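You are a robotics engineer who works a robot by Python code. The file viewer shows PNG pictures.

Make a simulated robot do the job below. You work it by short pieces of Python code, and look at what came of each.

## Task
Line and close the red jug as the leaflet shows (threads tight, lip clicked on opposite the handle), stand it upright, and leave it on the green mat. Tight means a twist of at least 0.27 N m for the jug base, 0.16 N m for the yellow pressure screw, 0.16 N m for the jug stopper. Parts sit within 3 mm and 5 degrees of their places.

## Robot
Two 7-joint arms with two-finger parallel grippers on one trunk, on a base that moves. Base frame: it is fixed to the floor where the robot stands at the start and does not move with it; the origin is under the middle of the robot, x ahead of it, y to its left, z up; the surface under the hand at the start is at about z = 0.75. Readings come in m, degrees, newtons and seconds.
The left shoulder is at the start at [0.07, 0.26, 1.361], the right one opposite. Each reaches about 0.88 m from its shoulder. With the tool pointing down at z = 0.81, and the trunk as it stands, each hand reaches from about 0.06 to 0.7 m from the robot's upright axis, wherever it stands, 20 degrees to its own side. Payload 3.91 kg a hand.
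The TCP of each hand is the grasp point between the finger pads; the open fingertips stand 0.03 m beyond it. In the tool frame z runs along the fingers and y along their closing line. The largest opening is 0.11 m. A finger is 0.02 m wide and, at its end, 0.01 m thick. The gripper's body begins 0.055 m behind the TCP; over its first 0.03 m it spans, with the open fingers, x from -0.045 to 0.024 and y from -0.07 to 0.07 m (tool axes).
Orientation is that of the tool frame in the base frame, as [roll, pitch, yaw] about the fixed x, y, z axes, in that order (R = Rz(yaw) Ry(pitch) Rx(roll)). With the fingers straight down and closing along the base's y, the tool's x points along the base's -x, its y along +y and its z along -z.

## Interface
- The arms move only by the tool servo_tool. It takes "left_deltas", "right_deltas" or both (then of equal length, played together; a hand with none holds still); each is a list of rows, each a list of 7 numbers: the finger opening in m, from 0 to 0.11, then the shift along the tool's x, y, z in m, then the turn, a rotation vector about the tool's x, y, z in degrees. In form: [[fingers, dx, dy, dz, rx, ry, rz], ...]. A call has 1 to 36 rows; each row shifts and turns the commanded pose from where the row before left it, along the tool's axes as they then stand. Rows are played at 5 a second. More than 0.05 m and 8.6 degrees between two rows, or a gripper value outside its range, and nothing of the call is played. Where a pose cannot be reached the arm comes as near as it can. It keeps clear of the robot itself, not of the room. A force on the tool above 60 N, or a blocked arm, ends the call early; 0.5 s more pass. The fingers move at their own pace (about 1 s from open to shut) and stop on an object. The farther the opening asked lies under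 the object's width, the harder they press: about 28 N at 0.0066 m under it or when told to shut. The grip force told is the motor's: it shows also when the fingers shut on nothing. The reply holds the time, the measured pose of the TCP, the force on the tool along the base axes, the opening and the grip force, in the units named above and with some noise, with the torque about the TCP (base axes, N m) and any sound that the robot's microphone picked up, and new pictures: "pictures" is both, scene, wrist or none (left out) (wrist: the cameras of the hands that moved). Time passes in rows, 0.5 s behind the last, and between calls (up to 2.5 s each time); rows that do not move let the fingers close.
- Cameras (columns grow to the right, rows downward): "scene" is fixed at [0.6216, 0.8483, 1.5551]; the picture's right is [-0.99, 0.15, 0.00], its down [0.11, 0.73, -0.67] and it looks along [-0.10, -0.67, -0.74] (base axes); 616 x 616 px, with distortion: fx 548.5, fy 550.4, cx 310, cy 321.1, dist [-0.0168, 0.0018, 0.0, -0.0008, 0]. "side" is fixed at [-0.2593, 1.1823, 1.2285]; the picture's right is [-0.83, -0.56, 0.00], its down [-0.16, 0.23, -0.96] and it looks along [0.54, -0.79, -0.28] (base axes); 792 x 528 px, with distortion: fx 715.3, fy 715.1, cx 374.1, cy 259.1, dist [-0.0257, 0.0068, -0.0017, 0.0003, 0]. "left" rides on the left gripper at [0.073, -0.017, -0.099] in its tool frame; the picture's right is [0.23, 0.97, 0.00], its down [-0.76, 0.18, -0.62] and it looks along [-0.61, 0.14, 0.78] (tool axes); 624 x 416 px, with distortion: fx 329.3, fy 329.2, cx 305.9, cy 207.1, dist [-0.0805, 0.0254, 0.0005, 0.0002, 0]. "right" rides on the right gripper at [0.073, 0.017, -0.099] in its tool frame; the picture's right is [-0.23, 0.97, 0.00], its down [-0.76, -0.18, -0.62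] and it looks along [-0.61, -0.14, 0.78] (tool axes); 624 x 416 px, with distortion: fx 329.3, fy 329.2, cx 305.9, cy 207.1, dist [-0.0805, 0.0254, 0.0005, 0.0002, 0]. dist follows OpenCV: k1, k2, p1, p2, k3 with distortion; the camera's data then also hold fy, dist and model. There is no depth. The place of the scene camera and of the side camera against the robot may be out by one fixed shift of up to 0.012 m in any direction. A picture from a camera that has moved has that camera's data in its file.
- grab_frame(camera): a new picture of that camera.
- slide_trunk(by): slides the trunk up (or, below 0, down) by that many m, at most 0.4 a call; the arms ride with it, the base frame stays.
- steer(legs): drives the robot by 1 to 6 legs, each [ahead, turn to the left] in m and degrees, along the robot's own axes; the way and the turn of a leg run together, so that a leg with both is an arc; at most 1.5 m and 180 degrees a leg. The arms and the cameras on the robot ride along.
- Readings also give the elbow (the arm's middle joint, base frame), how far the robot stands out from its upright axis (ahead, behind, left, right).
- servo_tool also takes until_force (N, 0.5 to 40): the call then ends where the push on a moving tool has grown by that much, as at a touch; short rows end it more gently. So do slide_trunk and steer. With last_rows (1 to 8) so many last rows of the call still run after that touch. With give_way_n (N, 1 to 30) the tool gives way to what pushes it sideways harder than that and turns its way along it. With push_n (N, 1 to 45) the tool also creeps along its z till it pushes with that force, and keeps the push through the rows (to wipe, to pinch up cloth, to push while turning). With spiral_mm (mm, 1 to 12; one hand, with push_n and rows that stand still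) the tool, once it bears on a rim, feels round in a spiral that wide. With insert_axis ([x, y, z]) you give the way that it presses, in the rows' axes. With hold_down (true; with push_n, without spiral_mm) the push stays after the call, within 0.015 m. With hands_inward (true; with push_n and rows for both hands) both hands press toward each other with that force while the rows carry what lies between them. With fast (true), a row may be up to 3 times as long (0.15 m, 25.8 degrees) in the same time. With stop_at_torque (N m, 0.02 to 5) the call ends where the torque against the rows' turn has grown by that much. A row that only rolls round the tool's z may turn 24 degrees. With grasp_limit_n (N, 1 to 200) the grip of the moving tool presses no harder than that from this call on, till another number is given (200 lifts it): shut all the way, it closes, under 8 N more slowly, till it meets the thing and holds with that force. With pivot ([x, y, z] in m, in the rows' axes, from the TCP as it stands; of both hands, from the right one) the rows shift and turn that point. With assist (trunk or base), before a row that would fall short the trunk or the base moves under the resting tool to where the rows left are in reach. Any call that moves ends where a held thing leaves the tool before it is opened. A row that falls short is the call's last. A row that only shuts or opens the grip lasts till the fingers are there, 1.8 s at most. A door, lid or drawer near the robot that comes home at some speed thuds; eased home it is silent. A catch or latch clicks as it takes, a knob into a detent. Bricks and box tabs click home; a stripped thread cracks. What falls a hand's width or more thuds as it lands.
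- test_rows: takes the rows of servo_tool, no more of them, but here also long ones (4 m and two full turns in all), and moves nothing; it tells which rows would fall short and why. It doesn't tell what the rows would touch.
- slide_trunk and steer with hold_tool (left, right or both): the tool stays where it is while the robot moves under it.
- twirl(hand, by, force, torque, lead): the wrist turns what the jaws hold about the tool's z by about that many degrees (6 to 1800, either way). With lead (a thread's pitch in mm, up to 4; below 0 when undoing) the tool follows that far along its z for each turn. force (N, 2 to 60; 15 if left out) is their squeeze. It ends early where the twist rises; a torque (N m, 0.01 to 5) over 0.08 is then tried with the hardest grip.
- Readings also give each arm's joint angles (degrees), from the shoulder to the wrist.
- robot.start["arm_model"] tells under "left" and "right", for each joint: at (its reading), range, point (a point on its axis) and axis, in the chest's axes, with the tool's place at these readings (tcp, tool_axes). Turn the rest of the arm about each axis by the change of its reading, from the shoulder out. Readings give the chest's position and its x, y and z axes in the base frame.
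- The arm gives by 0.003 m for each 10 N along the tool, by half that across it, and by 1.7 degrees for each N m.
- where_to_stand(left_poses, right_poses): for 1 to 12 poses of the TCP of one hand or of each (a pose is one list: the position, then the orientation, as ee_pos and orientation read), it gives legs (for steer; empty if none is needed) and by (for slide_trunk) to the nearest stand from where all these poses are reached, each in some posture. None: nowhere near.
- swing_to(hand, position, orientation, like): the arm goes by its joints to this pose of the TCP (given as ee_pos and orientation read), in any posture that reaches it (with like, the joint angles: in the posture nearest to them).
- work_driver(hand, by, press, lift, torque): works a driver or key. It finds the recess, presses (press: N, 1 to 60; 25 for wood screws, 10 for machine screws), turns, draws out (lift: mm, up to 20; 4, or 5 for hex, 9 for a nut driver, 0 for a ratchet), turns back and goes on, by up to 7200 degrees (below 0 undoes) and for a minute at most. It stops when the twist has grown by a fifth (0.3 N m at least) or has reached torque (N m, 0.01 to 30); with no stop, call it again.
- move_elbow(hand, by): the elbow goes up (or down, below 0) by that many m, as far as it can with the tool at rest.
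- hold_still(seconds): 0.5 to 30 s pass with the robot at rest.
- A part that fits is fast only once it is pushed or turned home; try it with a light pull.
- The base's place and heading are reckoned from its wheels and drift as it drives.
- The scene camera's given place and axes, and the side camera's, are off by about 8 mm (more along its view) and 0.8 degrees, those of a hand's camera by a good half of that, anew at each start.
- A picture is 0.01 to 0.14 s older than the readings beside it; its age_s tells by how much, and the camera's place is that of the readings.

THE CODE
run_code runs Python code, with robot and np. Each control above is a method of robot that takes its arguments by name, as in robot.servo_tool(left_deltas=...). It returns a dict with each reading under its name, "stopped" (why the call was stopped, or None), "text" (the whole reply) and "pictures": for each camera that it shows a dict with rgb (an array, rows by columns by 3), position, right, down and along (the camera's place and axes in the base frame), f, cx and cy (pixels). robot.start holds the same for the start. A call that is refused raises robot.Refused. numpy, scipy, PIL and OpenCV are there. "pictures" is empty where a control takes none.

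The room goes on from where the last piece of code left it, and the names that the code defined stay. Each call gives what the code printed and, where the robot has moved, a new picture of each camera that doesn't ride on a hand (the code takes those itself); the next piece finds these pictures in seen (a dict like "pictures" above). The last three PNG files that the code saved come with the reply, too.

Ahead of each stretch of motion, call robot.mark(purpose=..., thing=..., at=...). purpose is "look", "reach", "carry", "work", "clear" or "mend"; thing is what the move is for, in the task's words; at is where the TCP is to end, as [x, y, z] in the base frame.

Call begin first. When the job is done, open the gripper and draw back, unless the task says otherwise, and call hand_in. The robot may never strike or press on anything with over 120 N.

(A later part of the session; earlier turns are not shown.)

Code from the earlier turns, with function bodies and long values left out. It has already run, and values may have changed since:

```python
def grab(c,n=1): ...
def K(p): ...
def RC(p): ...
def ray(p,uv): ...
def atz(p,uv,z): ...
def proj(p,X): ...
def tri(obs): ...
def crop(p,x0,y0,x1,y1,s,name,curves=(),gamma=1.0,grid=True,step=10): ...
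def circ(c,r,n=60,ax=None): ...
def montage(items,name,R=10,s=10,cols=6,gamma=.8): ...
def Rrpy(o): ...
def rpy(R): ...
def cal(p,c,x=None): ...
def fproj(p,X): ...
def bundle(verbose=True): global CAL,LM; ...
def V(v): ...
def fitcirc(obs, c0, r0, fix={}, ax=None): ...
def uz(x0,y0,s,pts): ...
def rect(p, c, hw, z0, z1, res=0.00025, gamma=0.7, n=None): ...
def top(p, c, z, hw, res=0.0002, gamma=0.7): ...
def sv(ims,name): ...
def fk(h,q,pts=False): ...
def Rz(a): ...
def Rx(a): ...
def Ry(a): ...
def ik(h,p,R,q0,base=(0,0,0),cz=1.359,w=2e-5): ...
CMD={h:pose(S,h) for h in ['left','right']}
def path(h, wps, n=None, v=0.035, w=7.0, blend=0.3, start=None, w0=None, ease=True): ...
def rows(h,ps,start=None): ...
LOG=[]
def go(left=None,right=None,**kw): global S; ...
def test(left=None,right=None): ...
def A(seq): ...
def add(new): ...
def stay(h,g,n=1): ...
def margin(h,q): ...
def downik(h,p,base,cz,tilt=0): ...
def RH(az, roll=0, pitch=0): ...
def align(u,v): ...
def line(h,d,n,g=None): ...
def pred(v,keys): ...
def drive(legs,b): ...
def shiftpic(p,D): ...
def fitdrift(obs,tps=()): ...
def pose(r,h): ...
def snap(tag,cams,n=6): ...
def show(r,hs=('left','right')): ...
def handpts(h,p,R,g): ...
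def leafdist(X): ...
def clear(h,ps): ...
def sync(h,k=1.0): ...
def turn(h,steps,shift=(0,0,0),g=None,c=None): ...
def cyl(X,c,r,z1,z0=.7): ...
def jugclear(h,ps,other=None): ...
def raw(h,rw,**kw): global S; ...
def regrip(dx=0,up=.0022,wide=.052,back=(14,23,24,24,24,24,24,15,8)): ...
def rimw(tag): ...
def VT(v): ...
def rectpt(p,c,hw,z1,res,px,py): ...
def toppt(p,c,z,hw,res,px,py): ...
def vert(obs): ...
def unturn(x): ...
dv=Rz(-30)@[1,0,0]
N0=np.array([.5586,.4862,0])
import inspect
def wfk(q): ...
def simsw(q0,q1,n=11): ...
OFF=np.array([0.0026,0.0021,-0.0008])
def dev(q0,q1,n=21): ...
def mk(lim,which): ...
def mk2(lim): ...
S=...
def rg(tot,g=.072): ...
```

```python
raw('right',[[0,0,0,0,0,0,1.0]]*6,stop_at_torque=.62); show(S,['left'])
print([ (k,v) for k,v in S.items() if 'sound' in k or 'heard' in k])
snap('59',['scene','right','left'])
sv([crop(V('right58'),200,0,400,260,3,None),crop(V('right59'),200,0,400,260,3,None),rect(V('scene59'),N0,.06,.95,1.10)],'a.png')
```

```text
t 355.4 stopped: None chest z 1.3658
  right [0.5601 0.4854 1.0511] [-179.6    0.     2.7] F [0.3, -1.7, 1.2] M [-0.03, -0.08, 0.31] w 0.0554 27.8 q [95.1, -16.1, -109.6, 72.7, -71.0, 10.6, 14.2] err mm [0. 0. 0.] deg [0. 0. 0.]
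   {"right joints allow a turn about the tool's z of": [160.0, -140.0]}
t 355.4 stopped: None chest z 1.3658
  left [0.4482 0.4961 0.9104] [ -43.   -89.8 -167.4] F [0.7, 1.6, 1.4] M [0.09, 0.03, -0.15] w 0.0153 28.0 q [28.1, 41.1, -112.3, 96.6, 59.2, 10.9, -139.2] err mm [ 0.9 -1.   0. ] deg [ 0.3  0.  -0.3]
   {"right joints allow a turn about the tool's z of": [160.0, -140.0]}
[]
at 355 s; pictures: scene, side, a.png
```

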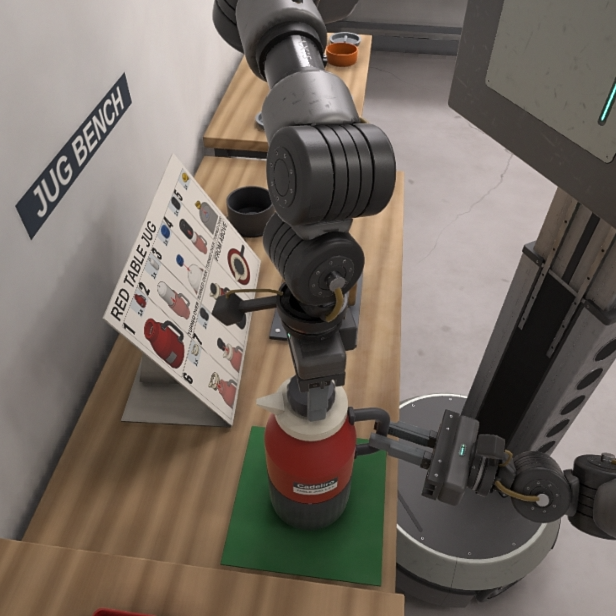

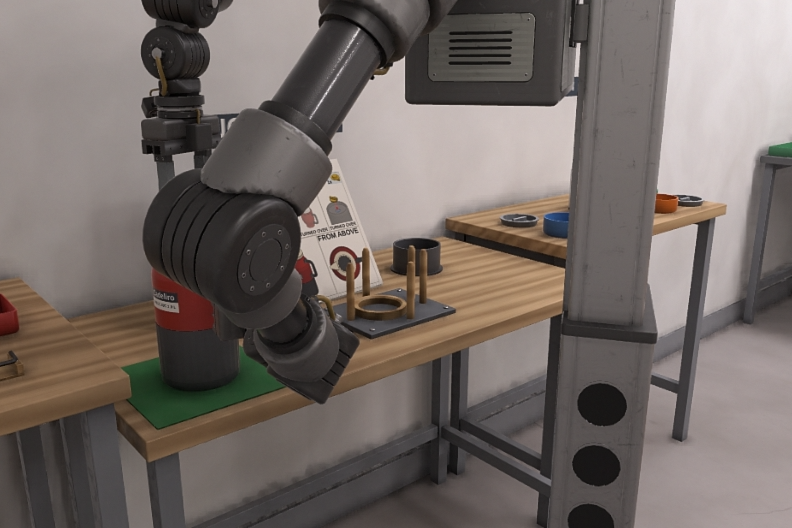

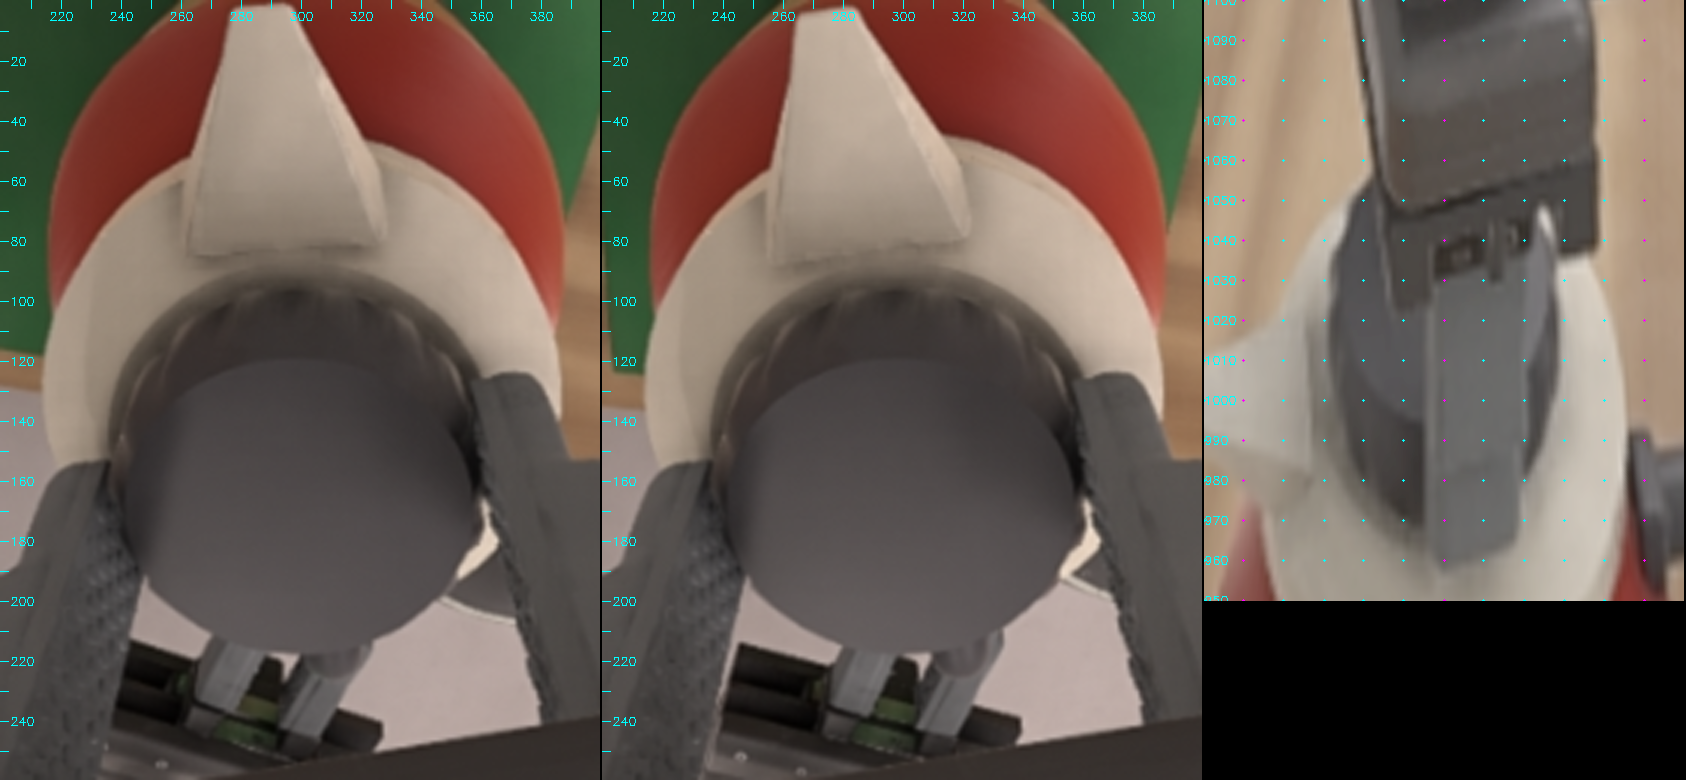

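```python
CMD['right']=pose(S,'right'); CMD['left']=pose(S,'left')
pr,Rr=CMD['right']; pl,Rl=CMD['left']
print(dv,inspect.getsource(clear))
R_=[(pr,Rr,.08)]+path('right',[(pr+[0,0,.06],Rr,.08),((.56,.33,1.14),Rr,.08)],w0=.08,v=.025)
L_=[(pl,Rl,.046)]+path('left',[(pl-.06*dv,Rl,.046),(pl-.13*dv+[0,0.01,.02],Rl,.046)],w0=.046,n=len(R_)-1)
print(len(R_),len(L_),L_[-1][0]); test(left=L_,right=R_)
try: print(clear('left',L_))
except Exception as e: print(e)
```

```text
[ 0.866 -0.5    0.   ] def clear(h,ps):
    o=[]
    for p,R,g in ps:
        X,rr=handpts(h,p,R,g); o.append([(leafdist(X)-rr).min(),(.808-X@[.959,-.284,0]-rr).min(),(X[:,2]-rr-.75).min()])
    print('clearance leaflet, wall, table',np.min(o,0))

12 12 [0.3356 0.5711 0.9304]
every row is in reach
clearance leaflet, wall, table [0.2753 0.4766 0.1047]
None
at 355 s; pictures: scene, side
```

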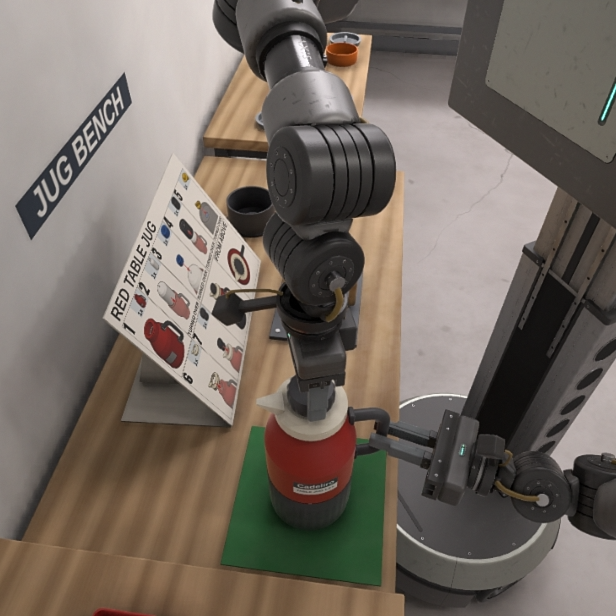

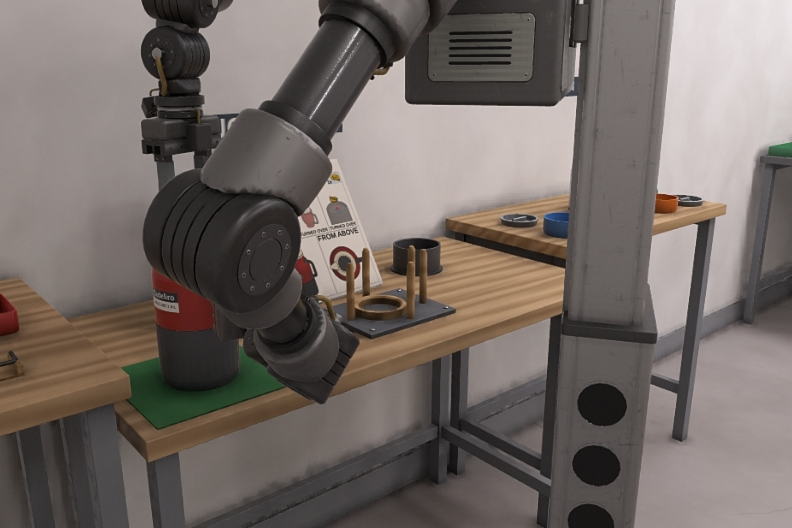

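```python
robot.mark(purpose='clear',thing='red jug',at=[float(x) for x in np.array([.56,.33,1.14])-OFF])
go(left=L_,right=R_)
snap('60',['scene','side','right','left'])
sv([rect(V('scene60'),N0,.13,.70,1.10,res=.0005),V('left60')['rgb'],V('right60')['rgb']],'a.png')
```

```text
t 358.8 stopped: None chest z 1.366
  left [0.3341 0.572  0.9297] [ -45.   -89.9 -165.3] F [0.7, -0.7, -0.1] M [0.0, -0.01, -0.03] w 0.0459 0.0 q [20.7, 55.8, -115.7, 103.1, 65.9, 23.6, -140.3] err mm [-1.5  0.8 -0.7] deg [-0.   0.1  0.1]
  right [0.558  0.3309 1.1402] [-179.7   -0.1    2.2] F [0.4, 0.1, -1.0] M [0.01, -0.01, -0.03] w 0.0798 0.1 q [108.5, 7.8, -106.0, 112.8, -70.4, 11.5, 29.4] err mm [-2.   0.9  0.2] deg [-0.1 -0.1 -0.5]
   {"left joints allow a turn about the tool's z of": [30.0, -320.0], "right joints allow a turn about the tool's z of": [140.0, -210.0]}
at 359 s; pictures: scene, side, a.png
```

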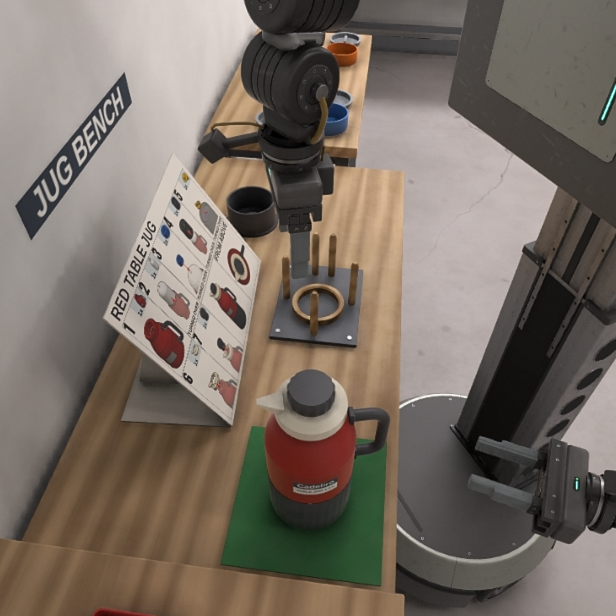

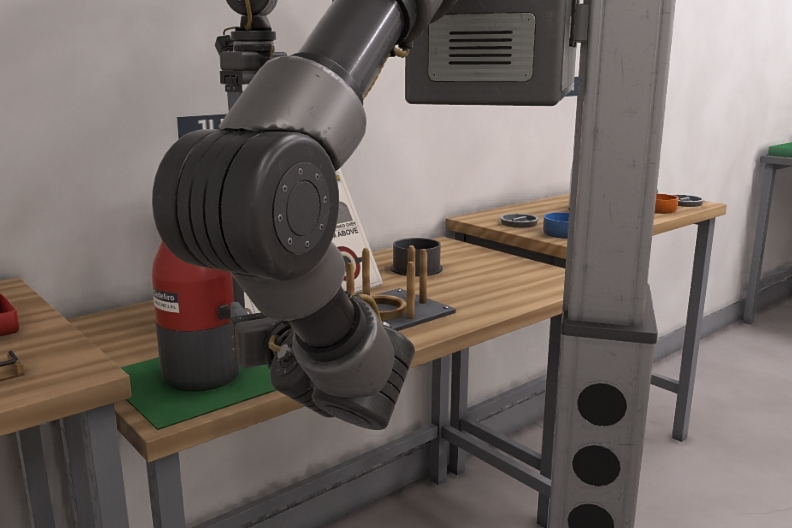

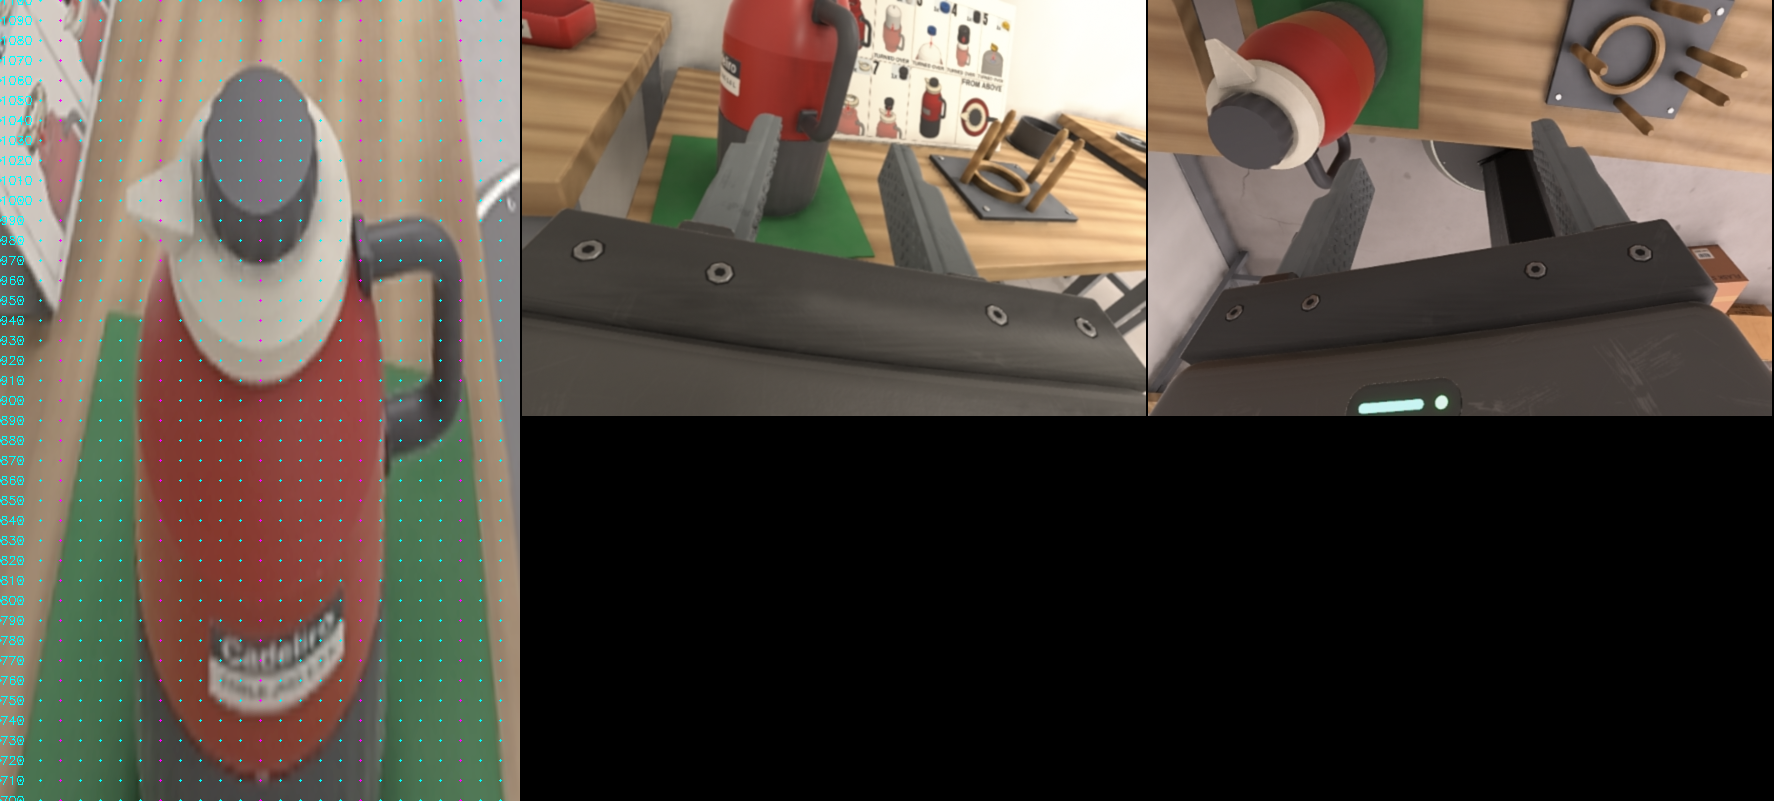

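```python
def ln(z,az,r0,r1): return np.array([[N0[0]+r*np.cos(np.radians(az)),N0[1]-.001+r*np.sin(np.radians(az)),z] for r in np.linspace(r0,r1,12)])
cs=[ln(1.016,-1.5,.035,.075),ln(.975,178.5,.05,.10)]
sv([crop(V('scene50'),240,355,400,470,5,None),crop(V('scene60'),240,355,400,470,5,None,cs)],'a.png')
sv([crop(V('right60'),30,0,260,210,4,None,cs)],'b.png')
print([ (r['time'],[l for l in r['text'].split('\n') if any(w in l for w in ('sound','heard','crack','thud'))]) for r in LOG if any(w in r['text'] for w in ('sound','heard','crack','thud'))])
```

```text
[(286.2, ['heard: snap'])]
at 359 s; pictures: a.png, b.png
```

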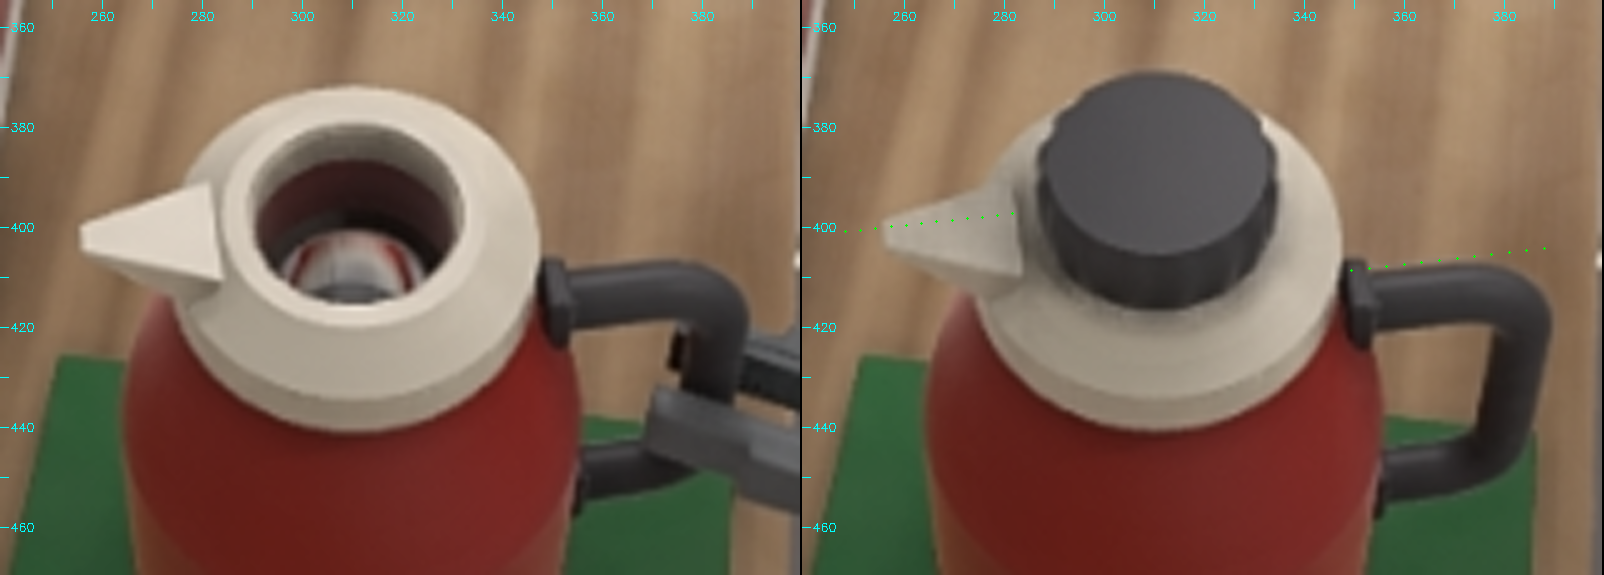

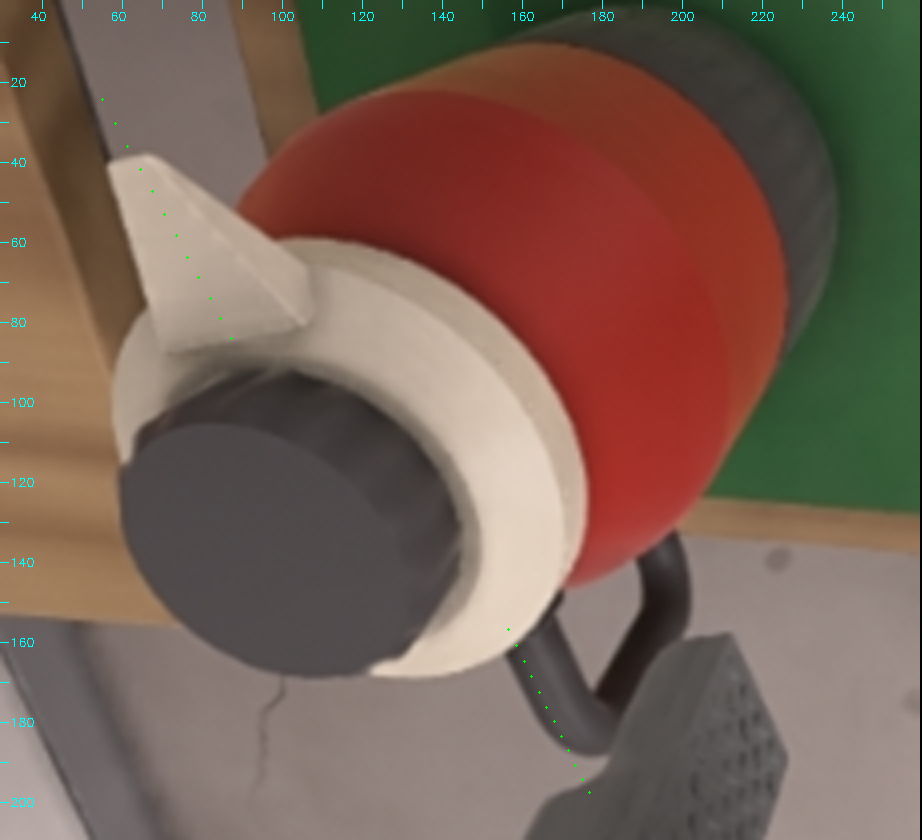

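Request:
hand_in()

```text
Handed in.
```

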